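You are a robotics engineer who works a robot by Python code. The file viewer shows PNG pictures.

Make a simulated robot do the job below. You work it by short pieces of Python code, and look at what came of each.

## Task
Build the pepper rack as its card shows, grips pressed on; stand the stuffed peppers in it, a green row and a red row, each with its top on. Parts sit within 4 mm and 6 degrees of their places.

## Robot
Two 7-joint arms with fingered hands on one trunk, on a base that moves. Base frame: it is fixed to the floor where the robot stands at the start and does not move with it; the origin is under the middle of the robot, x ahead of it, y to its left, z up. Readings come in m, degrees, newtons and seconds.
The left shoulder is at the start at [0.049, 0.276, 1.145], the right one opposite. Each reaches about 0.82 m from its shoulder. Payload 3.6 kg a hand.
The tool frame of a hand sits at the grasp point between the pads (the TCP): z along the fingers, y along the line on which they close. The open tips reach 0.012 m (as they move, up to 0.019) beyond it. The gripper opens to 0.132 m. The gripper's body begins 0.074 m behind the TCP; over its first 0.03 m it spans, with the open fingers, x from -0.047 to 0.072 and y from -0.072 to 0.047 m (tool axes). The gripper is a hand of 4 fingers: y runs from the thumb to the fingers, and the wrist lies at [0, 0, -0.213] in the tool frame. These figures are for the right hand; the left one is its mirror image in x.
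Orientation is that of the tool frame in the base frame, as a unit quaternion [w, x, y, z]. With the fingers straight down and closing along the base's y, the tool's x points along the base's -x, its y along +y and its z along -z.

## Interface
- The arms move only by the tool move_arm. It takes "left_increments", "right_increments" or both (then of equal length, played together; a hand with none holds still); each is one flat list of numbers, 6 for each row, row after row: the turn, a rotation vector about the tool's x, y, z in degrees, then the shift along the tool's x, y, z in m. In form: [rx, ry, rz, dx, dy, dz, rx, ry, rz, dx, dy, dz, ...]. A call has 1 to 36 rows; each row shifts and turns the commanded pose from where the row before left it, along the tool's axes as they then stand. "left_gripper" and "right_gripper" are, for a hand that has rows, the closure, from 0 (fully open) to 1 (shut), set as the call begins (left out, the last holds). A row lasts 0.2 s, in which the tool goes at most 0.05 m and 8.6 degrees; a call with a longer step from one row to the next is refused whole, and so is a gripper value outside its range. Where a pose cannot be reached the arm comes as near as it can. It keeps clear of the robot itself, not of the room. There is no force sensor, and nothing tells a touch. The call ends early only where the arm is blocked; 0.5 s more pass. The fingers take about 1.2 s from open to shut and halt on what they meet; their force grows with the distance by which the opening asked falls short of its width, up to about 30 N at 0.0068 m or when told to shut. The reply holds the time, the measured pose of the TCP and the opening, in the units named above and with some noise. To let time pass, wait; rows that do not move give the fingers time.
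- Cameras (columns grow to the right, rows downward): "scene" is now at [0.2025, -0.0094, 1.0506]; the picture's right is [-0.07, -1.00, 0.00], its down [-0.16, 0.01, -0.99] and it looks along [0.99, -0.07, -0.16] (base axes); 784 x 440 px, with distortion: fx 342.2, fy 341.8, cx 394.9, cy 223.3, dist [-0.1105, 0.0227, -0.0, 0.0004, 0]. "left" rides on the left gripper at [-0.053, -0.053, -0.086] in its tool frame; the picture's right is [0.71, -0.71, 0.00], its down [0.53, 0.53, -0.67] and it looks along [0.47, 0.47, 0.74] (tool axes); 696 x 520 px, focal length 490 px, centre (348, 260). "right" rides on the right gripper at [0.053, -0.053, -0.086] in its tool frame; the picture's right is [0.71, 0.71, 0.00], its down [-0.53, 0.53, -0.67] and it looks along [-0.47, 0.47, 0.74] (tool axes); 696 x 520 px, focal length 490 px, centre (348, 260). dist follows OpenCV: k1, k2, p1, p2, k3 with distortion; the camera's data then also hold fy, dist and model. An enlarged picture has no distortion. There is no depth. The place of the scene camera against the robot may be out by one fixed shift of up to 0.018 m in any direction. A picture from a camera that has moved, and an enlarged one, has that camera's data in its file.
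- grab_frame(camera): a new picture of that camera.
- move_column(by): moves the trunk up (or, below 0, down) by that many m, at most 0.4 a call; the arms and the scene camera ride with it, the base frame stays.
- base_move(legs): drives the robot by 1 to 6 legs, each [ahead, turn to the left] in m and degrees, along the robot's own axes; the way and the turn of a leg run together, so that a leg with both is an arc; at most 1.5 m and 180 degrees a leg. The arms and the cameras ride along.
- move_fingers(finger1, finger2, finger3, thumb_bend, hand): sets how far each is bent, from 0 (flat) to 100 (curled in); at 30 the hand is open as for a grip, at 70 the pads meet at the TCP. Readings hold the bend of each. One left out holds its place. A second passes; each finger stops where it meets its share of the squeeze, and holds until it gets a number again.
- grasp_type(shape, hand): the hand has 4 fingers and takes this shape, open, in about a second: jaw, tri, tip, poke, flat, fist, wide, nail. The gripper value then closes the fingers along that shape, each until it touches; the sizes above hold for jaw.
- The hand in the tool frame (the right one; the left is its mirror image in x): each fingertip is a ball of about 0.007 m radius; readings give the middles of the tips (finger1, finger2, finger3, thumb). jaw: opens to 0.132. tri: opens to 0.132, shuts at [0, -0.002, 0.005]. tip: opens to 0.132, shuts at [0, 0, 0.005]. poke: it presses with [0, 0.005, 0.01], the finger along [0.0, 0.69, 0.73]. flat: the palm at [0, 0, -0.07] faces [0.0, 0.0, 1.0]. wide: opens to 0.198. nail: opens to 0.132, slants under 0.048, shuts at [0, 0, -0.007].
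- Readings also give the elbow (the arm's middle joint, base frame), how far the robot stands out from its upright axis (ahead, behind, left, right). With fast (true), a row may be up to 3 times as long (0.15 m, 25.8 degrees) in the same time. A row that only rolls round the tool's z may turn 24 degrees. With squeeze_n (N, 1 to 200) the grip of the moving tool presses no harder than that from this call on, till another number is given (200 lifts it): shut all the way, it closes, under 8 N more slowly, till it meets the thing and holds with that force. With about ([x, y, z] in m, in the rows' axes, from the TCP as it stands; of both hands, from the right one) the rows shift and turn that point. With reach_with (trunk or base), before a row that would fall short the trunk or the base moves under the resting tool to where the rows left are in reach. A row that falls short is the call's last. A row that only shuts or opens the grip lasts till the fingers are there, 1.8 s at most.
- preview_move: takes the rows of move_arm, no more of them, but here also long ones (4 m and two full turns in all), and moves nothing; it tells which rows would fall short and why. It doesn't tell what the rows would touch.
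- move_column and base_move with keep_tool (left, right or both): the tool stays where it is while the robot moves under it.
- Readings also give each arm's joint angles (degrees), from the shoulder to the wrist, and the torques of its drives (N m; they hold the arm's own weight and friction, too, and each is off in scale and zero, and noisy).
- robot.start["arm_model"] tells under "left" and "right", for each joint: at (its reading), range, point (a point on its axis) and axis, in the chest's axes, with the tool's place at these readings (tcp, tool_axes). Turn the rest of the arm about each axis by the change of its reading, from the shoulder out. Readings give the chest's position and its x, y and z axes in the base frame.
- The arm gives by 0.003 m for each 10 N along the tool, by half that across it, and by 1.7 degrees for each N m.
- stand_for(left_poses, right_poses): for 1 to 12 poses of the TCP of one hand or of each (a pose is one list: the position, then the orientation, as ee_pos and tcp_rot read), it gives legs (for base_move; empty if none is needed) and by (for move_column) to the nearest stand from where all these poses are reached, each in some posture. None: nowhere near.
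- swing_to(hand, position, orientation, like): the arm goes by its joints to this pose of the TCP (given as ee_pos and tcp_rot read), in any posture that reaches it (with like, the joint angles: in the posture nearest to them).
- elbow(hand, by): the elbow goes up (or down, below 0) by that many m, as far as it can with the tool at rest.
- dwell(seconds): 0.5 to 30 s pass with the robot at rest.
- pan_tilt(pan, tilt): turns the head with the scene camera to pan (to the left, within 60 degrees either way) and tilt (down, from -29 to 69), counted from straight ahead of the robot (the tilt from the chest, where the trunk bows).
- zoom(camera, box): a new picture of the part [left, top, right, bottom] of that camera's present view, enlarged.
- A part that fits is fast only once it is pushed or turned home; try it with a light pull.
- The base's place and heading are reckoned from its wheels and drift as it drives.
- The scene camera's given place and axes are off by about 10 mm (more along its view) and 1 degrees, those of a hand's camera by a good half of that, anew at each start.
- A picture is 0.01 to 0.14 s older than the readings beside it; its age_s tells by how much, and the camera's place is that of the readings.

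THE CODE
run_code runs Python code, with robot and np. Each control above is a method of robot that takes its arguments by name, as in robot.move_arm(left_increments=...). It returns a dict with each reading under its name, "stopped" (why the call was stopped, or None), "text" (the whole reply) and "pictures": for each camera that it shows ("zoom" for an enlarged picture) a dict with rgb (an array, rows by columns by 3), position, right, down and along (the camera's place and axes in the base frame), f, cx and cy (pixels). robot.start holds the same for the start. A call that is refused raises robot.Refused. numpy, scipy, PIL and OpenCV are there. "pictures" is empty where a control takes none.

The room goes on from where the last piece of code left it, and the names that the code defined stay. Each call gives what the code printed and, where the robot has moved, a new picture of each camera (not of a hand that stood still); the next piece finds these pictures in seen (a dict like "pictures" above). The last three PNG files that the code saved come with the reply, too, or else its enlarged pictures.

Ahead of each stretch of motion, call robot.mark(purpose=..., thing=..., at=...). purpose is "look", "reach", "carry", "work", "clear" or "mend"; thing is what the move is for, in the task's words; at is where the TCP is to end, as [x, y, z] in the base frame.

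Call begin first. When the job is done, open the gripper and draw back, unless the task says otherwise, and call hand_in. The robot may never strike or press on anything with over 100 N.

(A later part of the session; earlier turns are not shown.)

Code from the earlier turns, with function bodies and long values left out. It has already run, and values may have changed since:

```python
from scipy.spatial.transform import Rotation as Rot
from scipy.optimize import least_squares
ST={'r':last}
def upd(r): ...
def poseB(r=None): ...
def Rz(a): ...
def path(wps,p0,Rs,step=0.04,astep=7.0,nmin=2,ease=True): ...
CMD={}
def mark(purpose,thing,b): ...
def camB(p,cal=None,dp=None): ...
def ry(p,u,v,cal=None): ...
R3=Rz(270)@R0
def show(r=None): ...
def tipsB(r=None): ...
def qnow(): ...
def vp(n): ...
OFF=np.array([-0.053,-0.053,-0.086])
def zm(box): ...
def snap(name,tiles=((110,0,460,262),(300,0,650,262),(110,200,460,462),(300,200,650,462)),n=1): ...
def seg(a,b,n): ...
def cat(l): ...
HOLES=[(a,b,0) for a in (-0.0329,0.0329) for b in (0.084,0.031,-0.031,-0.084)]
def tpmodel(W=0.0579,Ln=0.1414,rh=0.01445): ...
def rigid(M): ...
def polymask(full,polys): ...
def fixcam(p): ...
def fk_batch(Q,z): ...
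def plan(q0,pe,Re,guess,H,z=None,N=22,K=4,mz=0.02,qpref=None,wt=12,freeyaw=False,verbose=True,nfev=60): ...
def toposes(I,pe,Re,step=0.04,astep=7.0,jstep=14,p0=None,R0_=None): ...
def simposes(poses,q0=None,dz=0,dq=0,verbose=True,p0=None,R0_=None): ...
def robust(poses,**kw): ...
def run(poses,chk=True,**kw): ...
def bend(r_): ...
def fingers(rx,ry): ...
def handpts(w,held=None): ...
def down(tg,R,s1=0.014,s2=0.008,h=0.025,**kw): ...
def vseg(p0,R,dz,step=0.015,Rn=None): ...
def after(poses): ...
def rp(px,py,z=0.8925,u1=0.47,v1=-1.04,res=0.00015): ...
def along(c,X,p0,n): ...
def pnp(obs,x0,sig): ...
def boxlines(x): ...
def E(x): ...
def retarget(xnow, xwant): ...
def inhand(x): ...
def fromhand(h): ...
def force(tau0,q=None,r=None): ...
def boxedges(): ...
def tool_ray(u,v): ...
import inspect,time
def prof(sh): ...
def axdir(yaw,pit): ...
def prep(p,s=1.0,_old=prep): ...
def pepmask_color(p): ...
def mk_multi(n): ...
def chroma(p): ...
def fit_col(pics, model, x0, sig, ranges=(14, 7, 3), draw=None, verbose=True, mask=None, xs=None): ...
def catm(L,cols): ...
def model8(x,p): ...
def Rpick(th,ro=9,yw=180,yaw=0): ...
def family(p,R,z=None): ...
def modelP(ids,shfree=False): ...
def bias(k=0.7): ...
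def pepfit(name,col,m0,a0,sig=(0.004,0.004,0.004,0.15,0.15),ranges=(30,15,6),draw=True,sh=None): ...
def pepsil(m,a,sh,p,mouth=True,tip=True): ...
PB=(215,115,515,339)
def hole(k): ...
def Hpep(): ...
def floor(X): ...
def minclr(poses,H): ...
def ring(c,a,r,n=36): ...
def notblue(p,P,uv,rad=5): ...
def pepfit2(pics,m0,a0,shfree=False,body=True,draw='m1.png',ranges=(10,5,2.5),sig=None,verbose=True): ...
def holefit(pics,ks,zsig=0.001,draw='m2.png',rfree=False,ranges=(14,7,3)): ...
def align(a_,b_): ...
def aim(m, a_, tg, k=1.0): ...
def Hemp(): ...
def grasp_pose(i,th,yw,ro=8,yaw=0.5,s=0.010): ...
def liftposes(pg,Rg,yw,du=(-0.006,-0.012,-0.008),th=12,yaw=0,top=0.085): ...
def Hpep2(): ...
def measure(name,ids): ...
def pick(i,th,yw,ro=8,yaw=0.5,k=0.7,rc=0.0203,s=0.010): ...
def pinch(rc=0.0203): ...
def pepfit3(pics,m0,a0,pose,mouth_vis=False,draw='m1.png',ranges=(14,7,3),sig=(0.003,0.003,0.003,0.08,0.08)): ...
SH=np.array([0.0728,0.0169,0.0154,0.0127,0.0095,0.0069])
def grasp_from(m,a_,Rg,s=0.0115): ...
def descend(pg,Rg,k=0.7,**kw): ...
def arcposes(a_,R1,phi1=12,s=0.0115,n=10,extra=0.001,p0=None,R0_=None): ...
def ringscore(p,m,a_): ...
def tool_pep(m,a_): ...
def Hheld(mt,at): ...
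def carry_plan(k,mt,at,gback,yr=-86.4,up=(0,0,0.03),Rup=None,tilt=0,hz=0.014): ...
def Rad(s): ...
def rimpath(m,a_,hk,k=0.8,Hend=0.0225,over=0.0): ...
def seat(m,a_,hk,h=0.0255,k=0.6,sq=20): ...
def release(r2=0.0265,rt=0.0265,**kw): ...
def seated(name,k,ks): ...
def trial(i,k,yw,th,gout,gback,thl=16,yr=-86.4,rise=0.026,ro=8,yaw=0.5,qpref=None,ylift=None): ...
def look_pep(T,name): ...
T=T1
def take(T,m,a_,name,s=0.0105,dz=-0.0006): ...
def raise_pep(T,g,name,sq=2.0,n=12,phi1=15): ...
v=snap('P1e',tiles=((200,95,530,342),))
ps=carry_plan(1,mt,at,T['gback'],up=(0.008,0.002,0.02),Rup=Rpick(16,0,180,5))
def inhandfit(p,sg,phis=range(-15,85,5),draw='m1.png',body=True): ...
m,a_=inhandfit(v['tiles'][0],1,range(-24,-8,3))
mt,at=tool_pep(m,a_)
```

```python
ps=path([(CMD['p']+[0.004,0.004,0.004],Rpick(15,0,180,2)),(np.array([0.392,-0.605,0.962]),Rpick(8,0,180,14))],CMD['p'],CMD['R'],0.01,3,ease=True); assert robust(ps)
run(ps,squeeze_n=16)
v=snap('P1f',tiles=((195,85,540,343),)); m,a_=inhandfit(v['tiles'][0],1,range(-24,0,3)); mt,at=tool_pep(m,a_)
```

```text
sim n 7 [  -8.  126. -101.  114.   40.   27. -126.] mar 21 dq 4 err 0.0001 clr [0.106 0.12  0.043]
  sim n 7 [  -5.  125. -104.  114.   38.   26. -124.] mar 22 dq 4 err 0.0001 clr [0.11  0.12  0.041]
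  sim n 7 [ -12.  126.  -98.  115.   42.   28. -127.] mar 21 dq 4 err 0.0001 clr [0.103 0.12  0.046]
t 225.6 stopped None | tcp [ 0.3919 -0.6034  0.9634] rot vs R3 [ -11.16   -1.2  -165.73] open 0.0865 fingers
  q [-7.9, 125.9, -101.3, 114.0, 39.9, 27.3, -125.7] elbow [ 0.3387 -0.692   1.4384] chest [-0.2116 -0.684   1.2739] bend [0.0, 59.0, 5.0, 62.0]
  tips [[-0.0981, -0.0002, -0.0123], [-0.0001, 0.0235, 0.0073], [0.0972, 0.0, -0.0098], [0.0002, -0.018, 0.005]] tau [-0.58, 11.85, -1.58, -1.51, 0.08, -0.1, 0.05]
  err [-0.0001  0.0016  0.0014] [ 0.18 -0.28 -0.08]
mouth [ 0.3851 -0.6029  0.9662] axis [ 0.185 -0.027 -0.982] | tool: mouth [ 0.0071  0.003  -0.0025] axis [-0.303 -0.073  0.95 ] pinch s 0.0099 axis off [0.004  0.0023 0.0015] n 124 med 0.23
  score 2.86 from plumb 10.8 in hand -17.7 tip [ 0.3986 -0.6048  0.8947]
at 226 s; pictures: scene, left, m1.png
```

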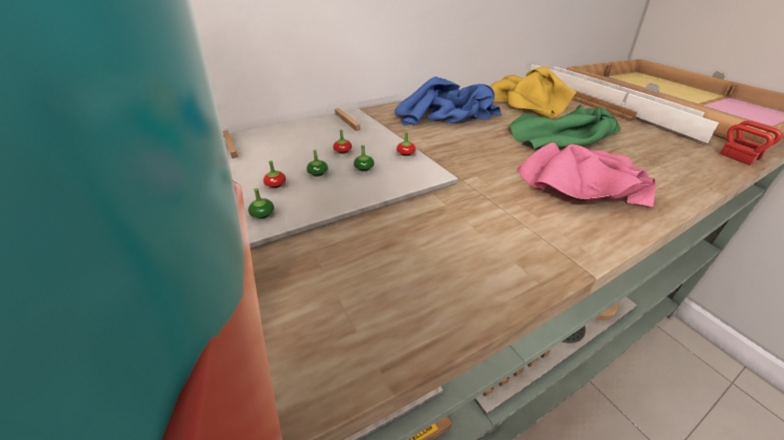

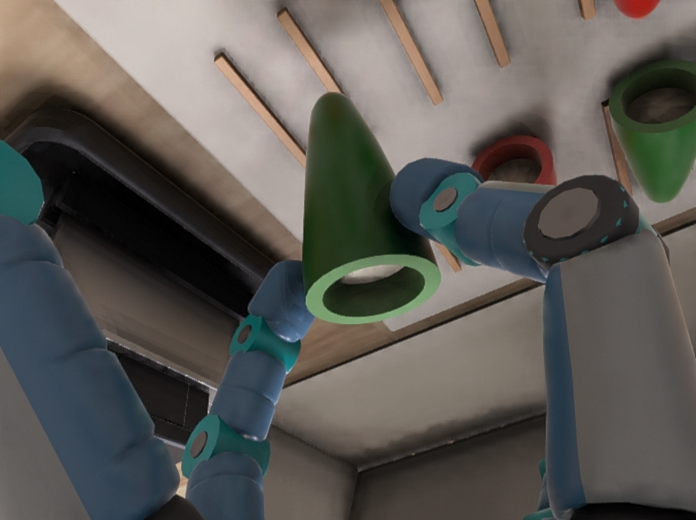

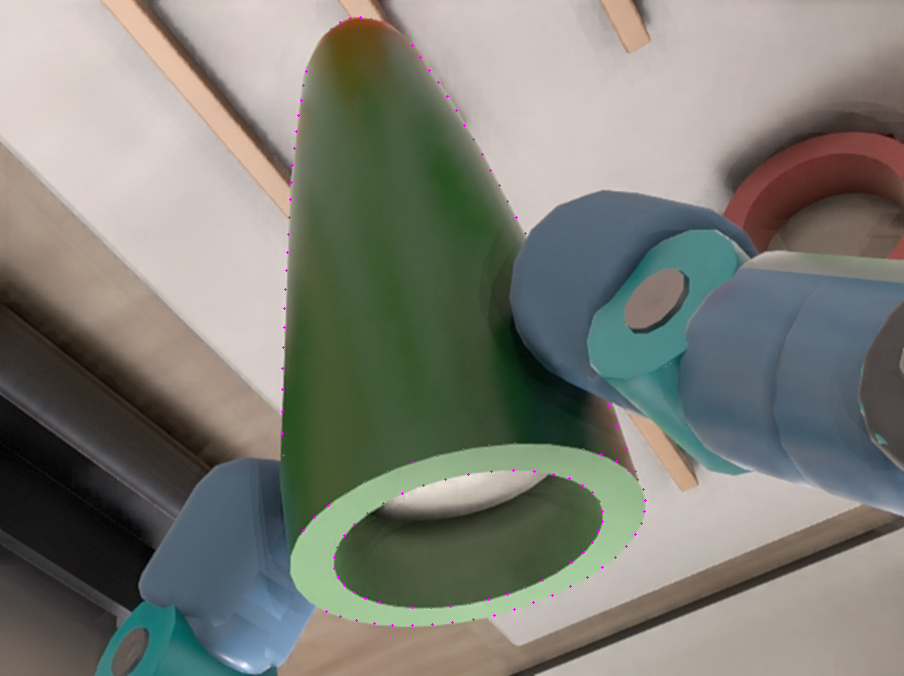

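```python
def carry_plan(k,mt,at,gback,yr=-86.4,up=None,Rup=None,tilt=0,hz=0.014):
    if up is None: p1,R1,ps0=CMD['p'],CMD['R'],[]; q=qnow()
    else:
        p1=CMD['p']+up; R1=CMD['R'] if Rup is None else Rup; ps0=path([(p1,R1)],CMD['p'],CMD['R'],0.012,4,ease=False); q=after(ps0)
    Re=Rz(yr)@R3@Rot.from_rotvec([0,tilt,0],degrees=True).as_matrix()@Rot.from_rotvec([np.arctan2(at[1],at[2]),0,0]).as_matrix()
    aw=Re@at; pe=hole(k)+[0,0,hz]-Re@(mt+at*0.0728)-np.r_[aw[:2]*hz/abs(aw[2]),0]
    I=plan(q,pe,Re,gback,Hheld(mt,at),mz=0.02); ps=ps0+toposes(I,pe,Re,step=0.033,p0=p1,R0_=R1)
    ok=robust(ps); print(' ok',ok,'axis at end',aw.round(3),'clr',minclr(ps,Hheld(mt,at))); print(np.c_[I['p'],I['Q'].round(0)][::3].round(3)); return ps,ok
ps,ok=carry_plan(1,mt,at,T['gback'],up=(0.0,0.004,0.012))
if ok and minclr(ps,Hheld(mt,at))[4:].min()>0.005:
    run(ps); v=snap('Q1',tiles=((195,85,540,343),(340,40,696,306))); m,a_=inhandfit(v['tiles'][0],1,range(-24,0,3))
```

```text
plan end [ -31.   97. -133.   99.   80.   71.  -99.] {'hor': 0.276, 'zc': -0.003, 'card': 0.076, 'hcard': 0.123, 'wall': 0.111, 'shelf': 0.037, 'mar': 13.476, 'tilt': 15.762, 'sv': 0.067, 'len': 0.308, 'err': 0.0, 'cost': 7.739}
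  sim n 25 [ -30.   96. -134.   99.   80.   71.  -99.] mar 13 dq 8 err 0.0001 clr [0.076 0.134 0.037]
  sim n 25 [ -27.   95. -137.   99.   81.   72.  -99.] mar 9 dq 8 err 0.0001 clr [0.076 0.134 0.034]
  sim n 25 [ -33.   97. -130.  100.   79.   71.  -99.] mar 16 dq 8 err 0.0001 clr [0.076 0.134 0.039]
 ok True axis at end [-0.019  0.303 -0.953] clr [-0.009 -0.003 -0.     0.007  0.015  0.022  0.029  0.034  0.031  0.028  0.025  0.021  0.019  0.021  0.027  0.029  0.03   0.03   0.031  0.03   0.028
  0.024  0.019  0.014  0.011]
[[   0.392   -0.601    0.974   -8.     127.    -102.     115.      39.      29.    -126.   ]
 [   0.374   -0.568    0.995  -12.     126.    -108.     112.      44.      42.    -116.   ]
 [   0.35    -0.543    1.019  -17.     126.    -114.     114.      49.      51.    -100.   ]
 [   0.323   -0.518    1.032  -21.     125.    -119.     119.      57.      54.     -82.   ]
 [   0.306   -0.482    1.035  -23.     121.    -125.     122.      68.      58.     -73.   ]
 [   0.296   -0.443    1.036  -25.     115.    -130.     123.      80.      61.     -77.   ]
 [   0.298   -0.402    1.034  -27.     108.    -133.     119.      86.      64.     -87.   ]
 [   0.317   -0.361    1.022  -30.     100.    -133.     105.      82.      69.     -96.   ]]
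t 231.0 stopped None | tcp [ 0.3208 -0.3469  1.017 ] rot vs R3 [ -3.25   3.09 -86.27] open 0.0864 fingers
  q [-41.2, 98.3, -121.3, 99.3, 77.8, 69.5, -98.3] elbow [ 0.372  -0.6189  1.3248] chest [-0.2114 -0.6838  1.2705] bend [0.0, 59.0, 5.0, 62.0]
  tips [[-0.0981, -0.0002, -0.0123], [-0.0001, 0.0235, 0.0073], [0.0972, 0.0, -0.0098], [0.0002, -0.018, 0.005]] tau [-7.16, 9.47, -5.52, -1.11, 0.16, -0.07, 0.01]
  err [-0.0017  0.0018  0.0011] [ 0.05 -0.3   0.09]
mouth [ 0.3184 -0.3548  1.0192] axis [-0.014  0.286 -0.958] | tool: mouth [ 0.0071  0.0032 -0.0028] axis [-0.286 -0.073  0.956] pinch s 0.0102 axis off [0.0042 0.0025 0.0014] n 123 med 0.21
  score 2.88 from plumb 16.6 in hand -16.6 tip [ 0.3174 -0.334   0.9495]
at 231 s; pictures: scene, left, m1.png
```

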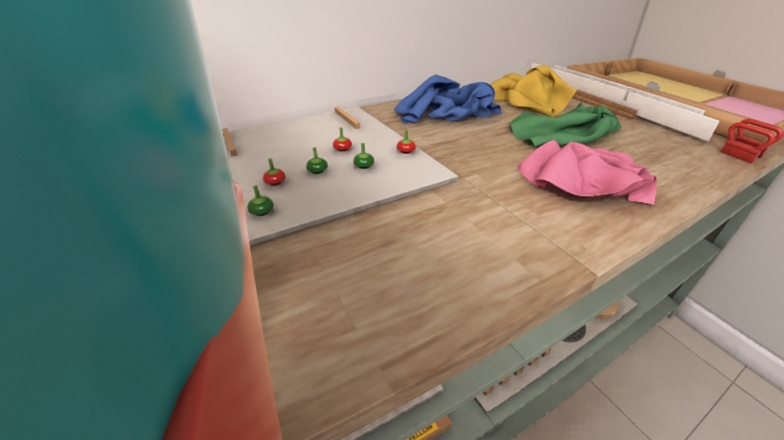

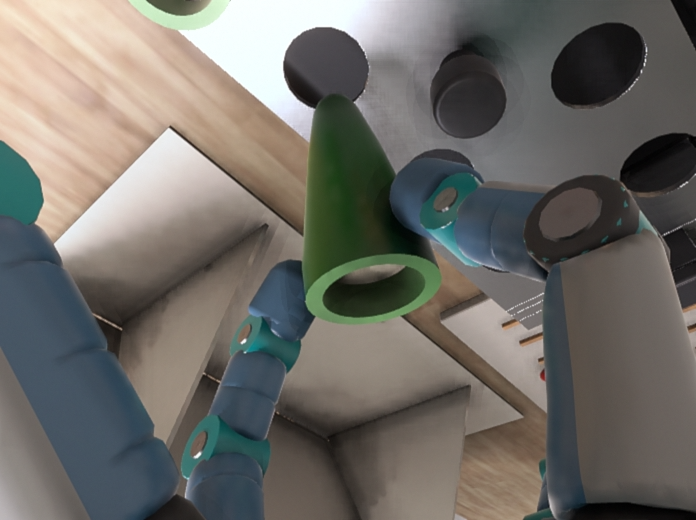

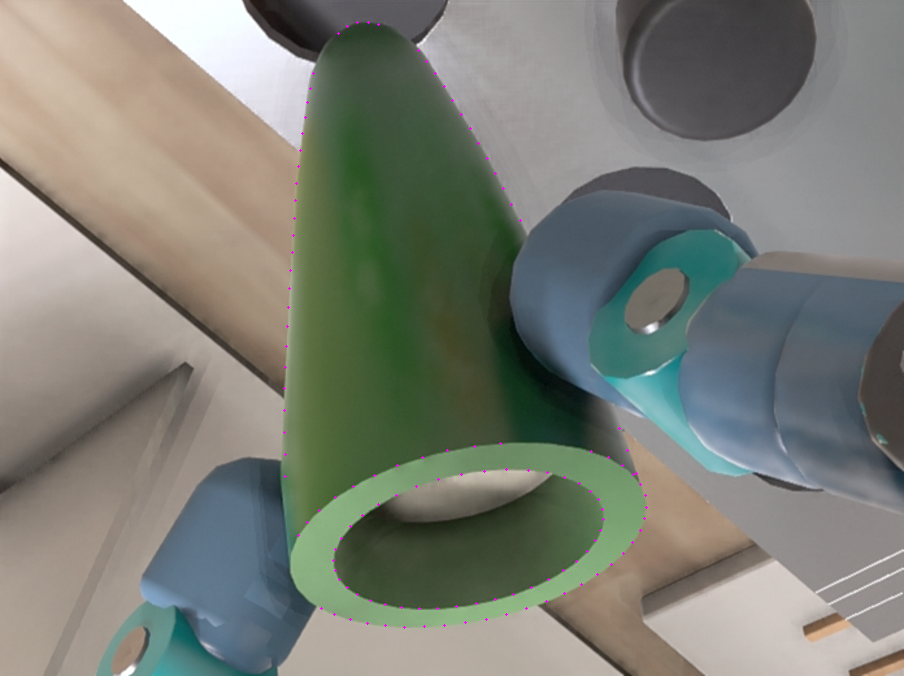

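```python
def hole_now(name,k,ks,tiles):
    v=snap(name,tiles=tiles); xh=holefit(vp(name)[1:],ks,draw=None,zsig=0.0003); hk=xh[:3]+Rz(xh[3])@np.array(HOLES[k]); print('hole',hk,'vs',(hk-hole(k)).round(4)); return hk
def rimpath(m,a_,hk,k=0.8,Hend=0.021,over=0.0012,dyaw=0):
    R=poseB()[1]; t=CMD['est']; s=(t+0.0055*R[:,2]-m)@a_; A=m+s*a_; Y=Rz(dyaw); off=Y@(t-A)-k*(t-CMD['p']); a_=Y@a_; Rn=Y@CMD['R']
    d=np.r_[a_[:2],0]; tn=np.linalg.norm(d)/-a_[2]; d/=np.linalg.norm(d); W=lambda x,H:(hk+x*d+[0,0,H]+off,Rn)
    x3=0.0146-Rad(s+0.036)+over
    if tn<0.09: return path([W(-0.04*tn*0.5,0.041),W(0,Hend)],CMD['p'],CMD['R'],0.01,4,ease=False)
    return path([W(-0.041*tn,0.041),W((-0.041*tn+x3)/2,0.0385),W(x3,0.036),W(0.0005,Hend)],CMD['p'],CMD['R'],0.008,4,ease=False)
hk=hole_now('Q1',1,[1,5,6],((230,0,580,262),(346,0,696,262))); hk=(hk+hole(1))/2
ps=rimpath(m,a_,hk,dyaw=9); assert robust(ps)
run(ps,squeeze_n=7)
v=snap('Q1b',tiles=(PB,)); m,a_=inhandfit(v['tiles'][0],1,range(-12,10,3),body=False)
```

```text
fit [ 0.3519 -0.3584  0.9354  3.6656  0.0146] sd [0.     0.0001 0.0001 0.0448 0.    ] n 92 inl 91 med 0.28
hole [ 0.3171 -0.3295  0.9354] vs [-0.0014 -0.      0.0002]
  sim n 9 [ -40.   89. -119.   92.   83.   67.  -89.] mar 25 dq 2 err 0.0 clr [0.089 0.181 0.153]
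  sim n 9 [ -42.   89. -115.   91.   82.   65.  -89.] mar 22 dq 2 err 0.0 clr [0.094 0.181 0.147]
  sim n 9 [ -38.   89. -123.   92.   83.   69.  -89.] mar 22 dq 2 err 0.0 clr [0.083 0.18  0.159]
t 233.3 stopped None | tcp [ 0.3202 -0.3242  0.9644] rot vs R3 [ -3.45   2.96 -77.44] open 0.0871 fingers
  q [-41.2, 89.4, -118.5, 91.5, 82.1, 67.8, -88.8] elbow [ 0.366  -0.587   1.2838] chest [-0.2116 -0.6837  1.2705] bend [0.0, 65.0, 5.0, 61.0]
  tips [[-0.0981, -0.0002, -0.0123], [0.0001, 0.0165, 0.003], [0.0972, 0.0, -0.0098], [-0.0005, -0.0218, 0.0047]] tau [-7.11, 9.87, -4.7, -1.16, 0.23, 0.04, 0.05]
  err [-0.0007  0.0011  0.0016] [ 0.17 -0.13 -0.08]
mouth [ 0.3259 -0.3264  0.9684] axis [-0.083  0.038 -0.996] tilt 5.2 | tool: mouth [ 0.0033 -0.0049 -0.0045] axis [-0.053 -0.001  0.999] n 21 med 0.65 []
  score 1.24 from plumb 5.2 in hand -3.0 tip [ 0.3199 -0.3236  0.8959]
at 233 s; pictures: scene, left, m1.png
```

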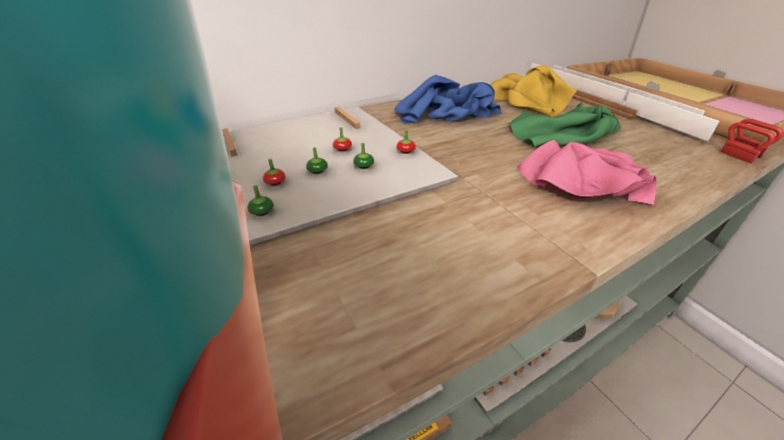

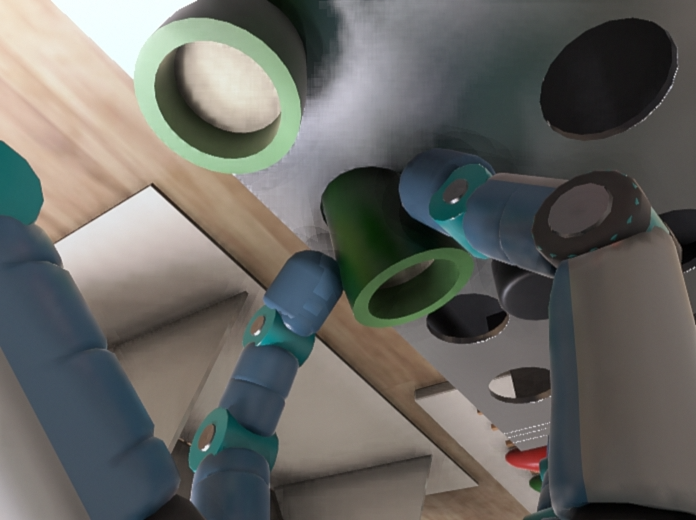

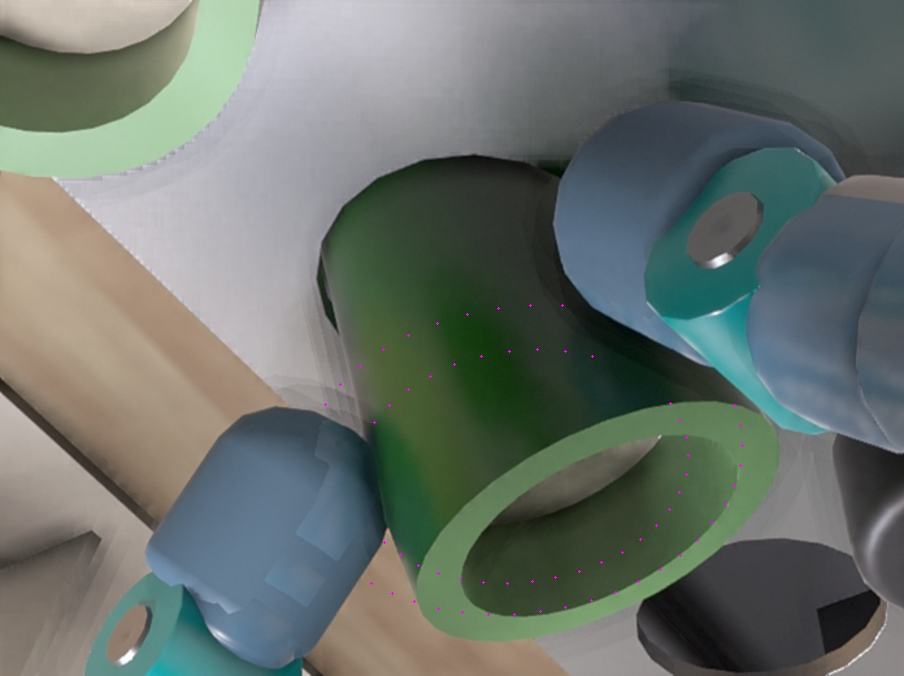

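```python
def mouth_from_pts(p,pts,m0,a0,r_=None):
    r_=SH[1] if r_ is None else r_; a0=np.array(a0,float)/np.linalg.norm(a0); e1=np.cross(a0,[0.3,1,0.1]); e1/=np.linalg.norm(e1); e2=np.cross(a0,e1)
    def ax(x): a_=a0+x[3]*e1+x[4]*e2; return a_/np.linalg.norm(a_)
    def res(x):
        a_=ax(x); o=[]
        for uv in pts:
            c,d=ry(p,*uv); X=c+d*((x[:3]-c)@a_)/(d@a_); o.append((np.linalg.norm(X-x[:3])-r_)/0.0002)
        return np.r_[o,(x[:3]-m0)/0.02,x[3:]/1]
    s=least_squares(res,np.r_[m0,0,0],x_scale=[0.002]*3+[0.1]*2); return s.x[:3],ax(s.x)
p=vp('Q1b')[1]; pts=np.array([(418,600),(470,500),(580,428),(700,401),(778,455),(740,530),(630,603),(500,639)])/1.3
m,a_=mouth_from_pts(p,pts,hk+[0,-0.012,0.03],[0,0.4,-0.9]); m,a_,x=pepfit2([p],m,a_,body=False)
print('at plate',m+a_*(m[2]-hk[2])/-a_[2]-hk,'s at plate',(m[2]-hk[2])/-a_[2]); mt,at=tool_pep(m,a_)
for f in np.array(ST['r']['left_fingertips'])[[1,3]]:
    s=(f-mt)@at; print('finger s',round(s,4),'dist',round(np.linalg.norm(f-mt-s*at)-Rad(s),4),(mt+s*at).round(4))
```

```text
mouth [ 0.3254 -0.3415  0.9622] axis [-0.242  0.335 -0.911] tilt 24.4 | tool: mouth [ 0.0179 -0.0016  0.0018] axis [-0.377  0.097  0.921] n 81 med 0.12 []
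at plate [ 0.0004 -0.002   0.    ] s at plate 0.029549263257573278
finger s 0.0095 dist 0.0073 [ 0.0143 -0.0007  0.0106]
finger s 0.0076 dist 0.01 [ 0.015  -0.0009  0.0089]
at 233 s; pictures: m1.png
```

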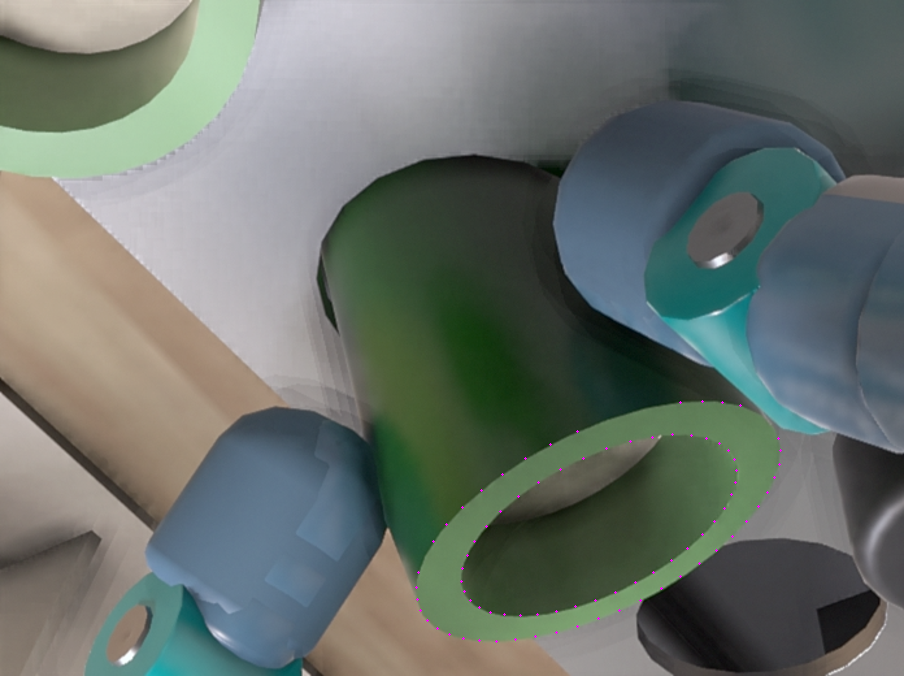

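```python
Rn=Rz(-74)@R3; tg=hk+[0,0,0.0145+0.0055]
mark('mend','green pepper',tg)
upd(robot.move_fingers(finger2=bend(0.029),thumb_bend=bend(0.028),finger3=bend(0.05),hand='left')); show()
ps=path([(tg-bias(0.6),Rn)],CMD['p'],CMD['R'],0.003,1.5,ease=False); run(ps,squeeze_n=12); print(tipsB())
hk2=hole_now('Q1c',1,[5,2,6],(PB,(346,0,696,262),(340,200,696,466)))
m,a_,x=pepfit2([vp('Q1c')[1]],m,a_,body=False,ranges=(16,8,4,2.5))
R=poseB()[1]; print('hole axis in tool at finger level',R.T@(hk2+[0,0,CMD['est'][2]-0.0055-hk2[2]]-CMD['est']))
```

```text
t 234.6 stopped None | tcp [ 0.3207 -0.3244  0.9642] rot vs R3 [ -3.6    2.86 -77.44] open 0.0885 fingers
  q [-41.2, 89.4, -118.5, 91.5, 82.1, 67.7, -88.8] elbow [ 0.366  -0.587   1.2838] chest [-0.2115 -0.6838  1.2705] bend [0.0, 60.0, 22.0, 57.0]
  tips [[-0.0981, -0.0002, -0.0123], [-0.0001, 0.0247, 0.0044], [0.0811, 0.0009, -0.0003], [-0.0004, -0.0274, 0.0047]] tau [-8.03, 10.01, -5.41, -0.86, 0.05, -0.13, 0.07]
t 235.9 stopped None | tcp [ 0.3197 -0.3279  0.9548] rot vs R3 [ -0.22   0.17 -74.25] open 0.0885 fingers
  q [-41.1, 89.6, -117.1, 95.4, 88.2, 66.1, -91.3] elbow [ 0.369  -0.5889  1.2848] chest [-0.2115 -0.6836  1.2705] bend [0.0, 56.0, 38.0, 57.0]
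  tips [[-0.0981, -0.0002, -0.0123], [-0.0004, 0.0306, 0.0048], [0.0592, -0.0001, 0.006], [-0.0004, -0.0274, 0.0047]] tau [-7.69, 9.19, -5.42, -0.8, 0.07, -0.11, 0.07]
  err [0.0016 0.0021 0.0003] [-0.07  0.25 -0.25]
[[ 0.2933 -0.2334  0.9671]
 [ 0.2901 -0.3358  0.9501]
 [ 0.3358 -0.3848  0.9488]
 [ 0.3459 -0.32    0.95  ]]
fit [ 0.3534 -0.358   0.9353  3.6262  0.0146] sd [0.     0.0001 0.0001 0.0455 0.    ] n 84 inl 80 med 0.28
hole [ 0.3186 -0.3292  0.9353] vs [0.     0.0003 0.0001]
mouth [ 0.3298 -0.3305  0.9721] axis [-0.114  0.45  -0.886] tilt 27.7 | tool: mouth [ 0.0048 -0.0102 -0.017 ] axis [-0.464 -0.017  0.885] n 14 med 0.27 []
hole axis in tool at finger level [0.0005 0.0002 0.0055]
at 236 s; pictures: scene, left, m1.png
```

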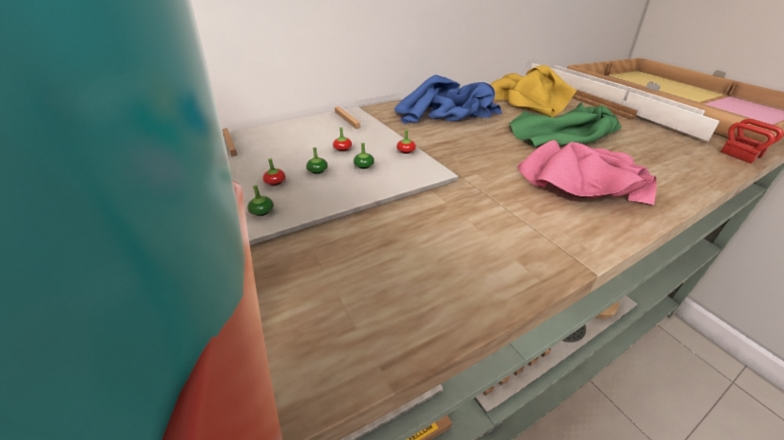

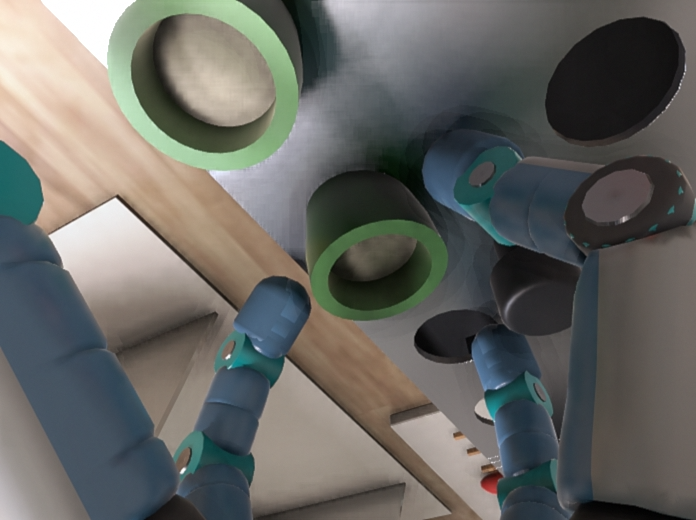

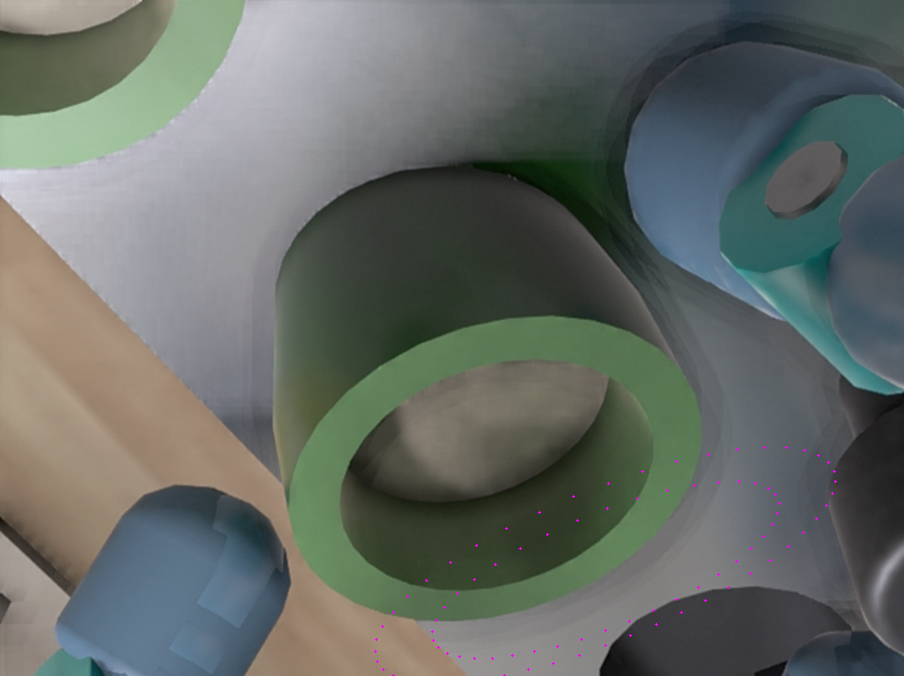

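```python
def seatfit(p,hk,maxt=18,draw='m1.png'):
    C=[]
    for tx in np.arange(-maxt,maxt+1,3):
        for ty in np.arange(-maxt,maxt+1,3):
            if np.hypot(tx,ty)>maxt+1: continue
            a_=np.r_[np.tan(np.radians([tx,ty])),-1]; a_/=np.linalg.norm(a_)
            for h in (0.0175,0.019,0.0205,0.022): m=hk+[0,0,0.002]-h*a_; C.append((ringscore(p,m,a_),m,a_))
    C.sort(key=lambda c:-c[0]); out=[]
    for sc,m,a_ in C[:8]:
        m,a_,x=pepfit2([p],m,a_,body=False,draw=None,ranges=(10,5,2.5),verbose=False,sig=(0.002,0.002,0.002,0.08,0.08)); out.append((ringscore(p,m,a_),m,a_))
    sc,m,a_=max(out,key=lambda c:c[0]); m,a_,x=pepfit2([p],m,a_,body=False,draw=draw,ranges=(2.5,),verbose=False)
    print('SEAT tilt',np.degrees(np.arccos(-a_[2])).round(1),a_.round(3),'mouth-hole',(m-hk).round(4),'score',round(sc,2)); return m,a_
m,a_=seatfit(vp('Q1c')[1],hk2); mt,at=tool_pep(m,a_); print(mt,at, 'axis at finger level',mt+at*(0.0055-mt[2])/at[2])
```

```text
SEAT tilt 11.4 [-0.156  0.122 -0.98 ] mouth-hole [ 0.0029 -0.0032  0.0214] score 2.74
[ 0.0043 -0.0017 -0.0016] [-0.1596  0.1131  0.9807] axis at finger level [ 0.0032 -0.0009  0.0055]
at 236 s; pictures: m1.png
```

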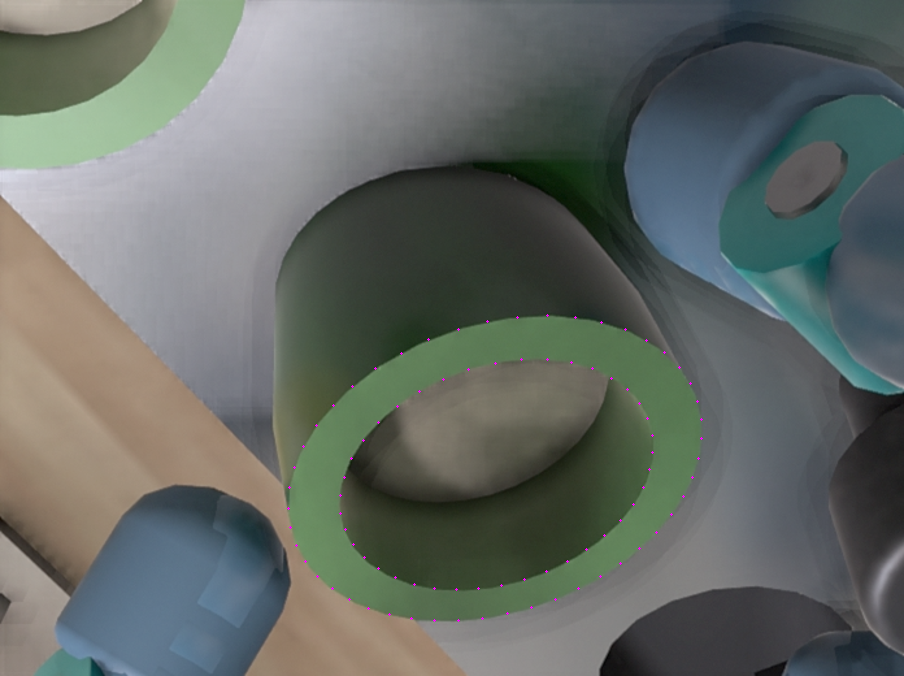

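```python
upd(robot.move_fingers(thumb_bend=bend(0.0222),finger3=bend(0.0238),finger2=bend(0.0268),hand='left')); show()
time.sleep(1.5)
p=zm(PB); m,a_=seatfit(p,hk2); mt,at=tool_pep(m,a_); print(mt,at)
```

```text
t 237.2 stopped None | tcp [ 0.3195 -0.3278  0.955 ] rot vs R3 [ -0.22   0.17 -74.25] open 0.0876 fingers
  q [-41.1, 89.6, -117.1, 95.4, 88.1, 66.2, -91.3] elbow [ 0.369  -0.5889  1.2848] chest [-0.2115 -0.6838  1.2705] bend [0.0, 57.0, 54.0, 60.0]
  tips [[-0.0981, -0.0002, -0.0123], [-0.0001, 0.0288, 0.0046], [0.0325, 0.0006, 0.0066], [-0.0001, -0.0232, 0.0057]] tau [-7.7, 9.74, -5.22, -0.83, 0.12, -0.1, 0.06]
SEAT tilt 11.4 [-0.157  0.122 -0.98 ] mouth-hole [ 0.0029 -0.0033  0.0214] score 2.8
[ 0.0045 -0.0018 -0.0015] [-0.1597  0.1132  0.9807]
at 237 s; pictures: scene, m1.png
```

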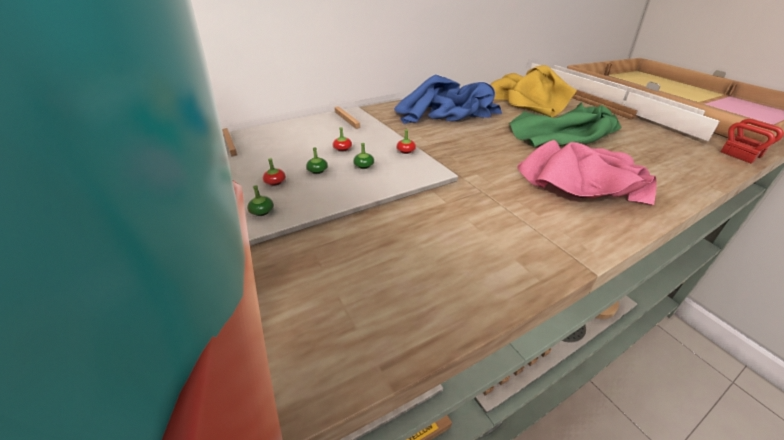

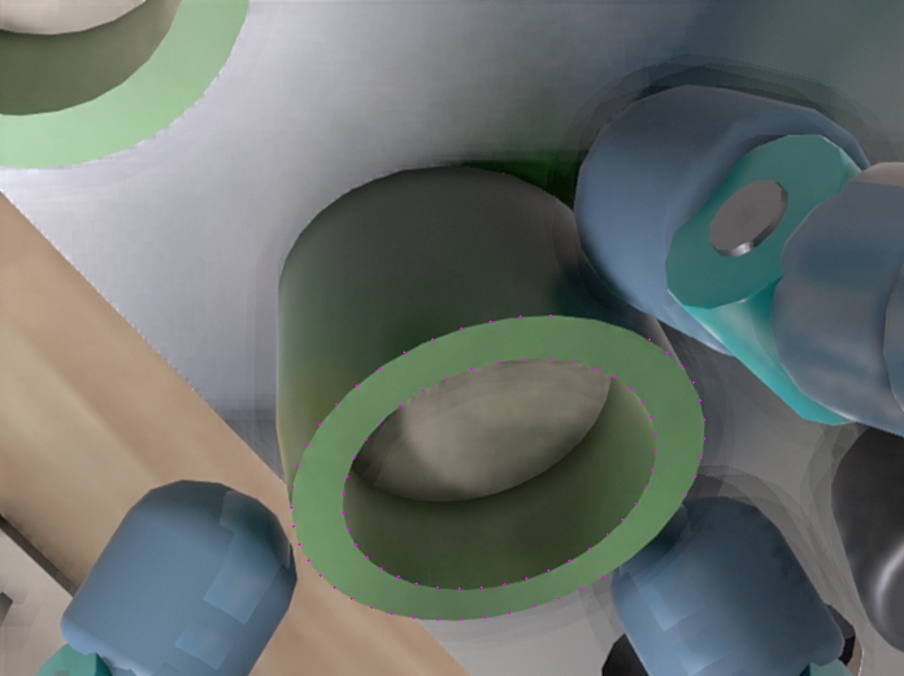

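```python
upd(robot.dwell(seconds=0.9)); show()
p=zm(PB); m,a_=seatfit(p,hk2); mt,at=tool_pep(m,a_); print(mt,at)
```

```text
t 238.1 stopped None | tcp [ 0.3196 -0.3277  0.955 ] rot vs R3 [ -0.22   0.17 -74.25] open 0.0876 fingers
  q [-41.1, 89.6, -117.1, 95.4, 88.1, 66.2, -91.3] elbow [ 0.369  -0.5889  1.2848] chest [-0.2115 -0.6838  1.2705] bend [0.0, 57.0, 59.0, 60.0]
  tips [[-0.0981, -0.0002, -0.0123], [-0.0001, 0.0288, 0.0046], [0.0249, -0.0006, 0.0055], [-0.0001, -0.0232, 0.0057]] tau [-7.92, 9.67, -5.15, -0.72, 0.13, -0.12, 0.06]
SEAT tilt 5.6 [-0.085  0.047 -0.995] mouth-hole [ 0.0013 -0.0017  0.0207] score 2.78
[ 0.0025 -0.0007 -0.0007] [-0.0679  0.0648  0.9956]
at 238 s; pictures: scene, m1.png
```

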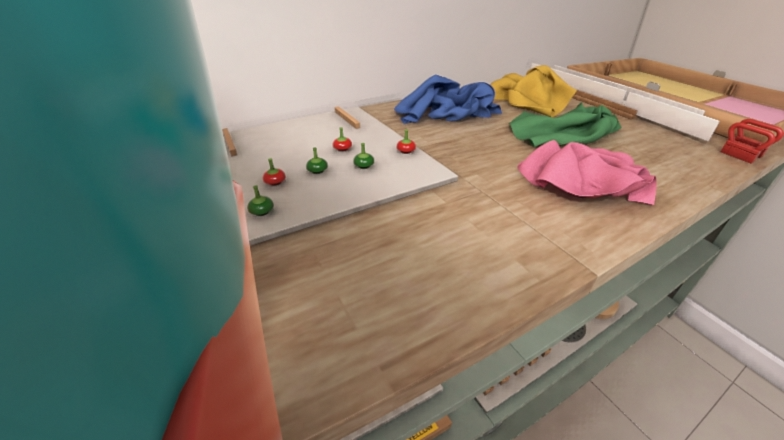

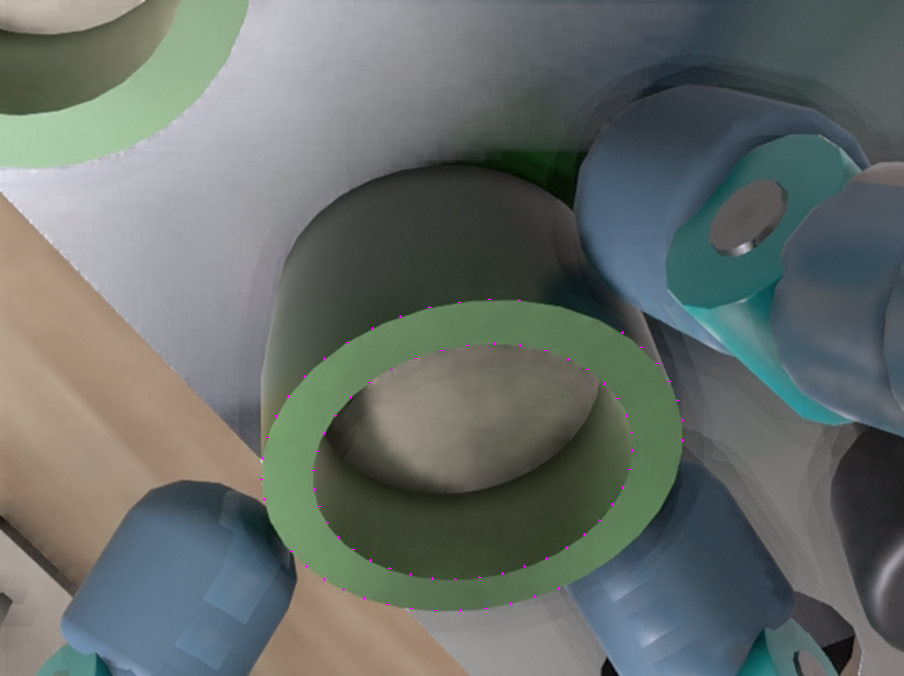

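```python
upd(robot.move_fingers(thumb_bend=bend(0.0213),finger3=bend(0.0229),hand='left')); show()
p=zm(PB); m,a_=seatfit(p,hk2,9); mt,at=tool_pep(m,a_); print(mt,at)
```

```text
t 239.4 stopped None | tcp [ 0.3199 -0.3279  0.9552] rot vs R3 [ -0.22   0.17 -74.25] open 0.0875 fingers
  q [-41.1, 89.6, -117.1, 95.4, 88.1, 66.2, -91.3] elbow [ 0.369  -0.5889  1.2848] chest [-0.2114 -0.6838  1.2705] bend [0.0, 57.0, 61.0, 62.0]
  tips [[-0.0981, -0.0002, -0.0123], [-0.0001, 0.0288, 0.0046], [0.0219, -0.0005, 0.0047], [-0.0001, -0.0226, 0.0064]] tau [-7.91, 9.16, -5.22, -0.46, -0.05, -0.29, 0.06]
SEAT tilt 4.1 [-0.07   0.011 -0.997] mouth-hole [ 0.0009 -0.      0.0206] score 2.81
[ 0.0006 -0.0005 -0.0004] [-0.0298  0.0601  0.9977]
at 239 s; pictures: scene, m1.png
```

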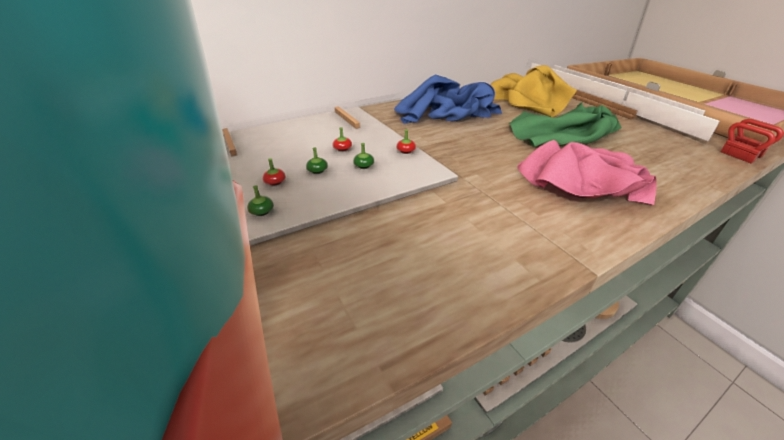

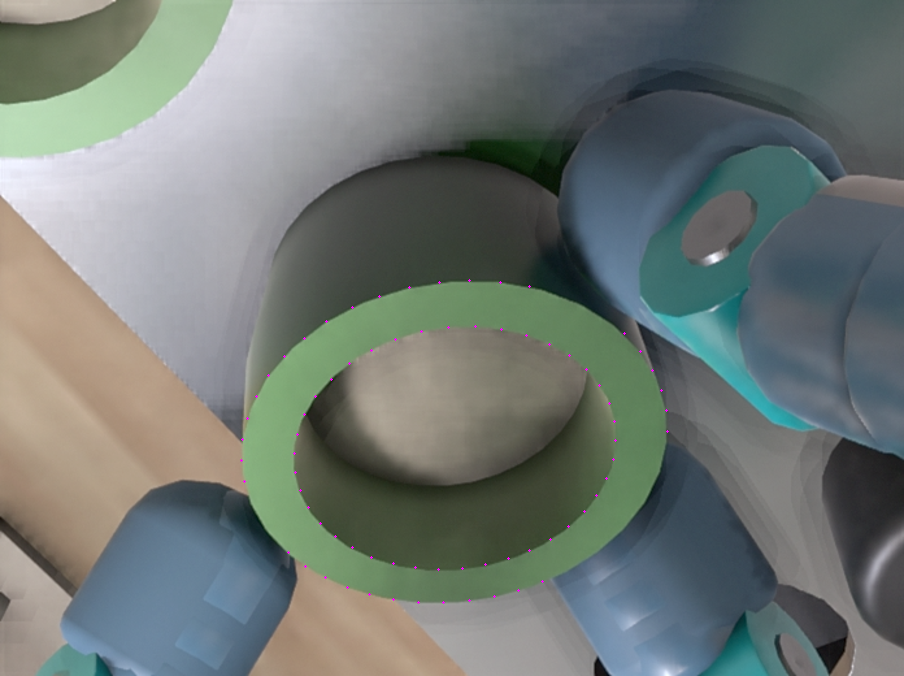

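```python
mark('clear','green pepper',CMD['p']+[0,0,0.026])
upd(robot.move_fingers(thumb_bend=bend(0.0268),finger3=0,finger2=bend(0.0268),hand='left')); show()
hk2=hole_now('Q1d',1,[5,2,6],(PB,(346,0,696,262),(340,200,696,466),(60,0,400,254)))
m,a_=seatfit(vp('Q1d')[1],hk2,9); mt,at=tool_pep(m,a_); print(mt,at)
m0,a0=seatfit(vp('Q1d')[4],hk2+hole(0)-hole(1),6,draw='m2.png')
```

```text
t 240.7 stopped None | tcp [ 0.3195 -0.3278  0.9549] rot vs R3 [ -0.22   0.17 -74.25] open 0.0888 fingers
  q [-41.1, 89.6, -117.1, 95.4, 88.1, 66.2, -91.3] elbow [ 0.369  -0.5889  1.2848] chest [-0.2115 -0.6838  1.2705] bend [0.0, 57.0, 44.0, 57.0]
  tips [[-0.0981, -0.0002, -0.0123], [-0.0001, 0.0288, 0.0046], [0.0489, -0.0002, 0.0076], [-0.0005, -0.0286, 0.0051]] tau [-7.73, 9.72, -5.17, -0.67, 0.11, -0.13, 0.02]
fit [ 0.3533 -0.358   0.9354  3.6249  0.0146] sd [0.     0.0001 0.0001 0.0485 0.    ] n 69 inl 66 med 0.33
hole [ 0.3185 -0.3292  0.9354] vs [-0.      0.0003  0.0002]
SEAT tilt 3.0 [ 0.047 -0.023 -0.999] mouth-hole [-0.0013 -0.0004  0.0203] score 2.82
[ 0.0006  0.0015 -0.0004] [ 0.0348 -0.0432  0.9985]
SEAT tilt 1.3 [ 0.022 -0.006 -1.   ] mouth-hole [-0.0011 -0.0004  0.02  ] score 2.62
at 241 s; pictures: scene, m1.png, m2.png
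```

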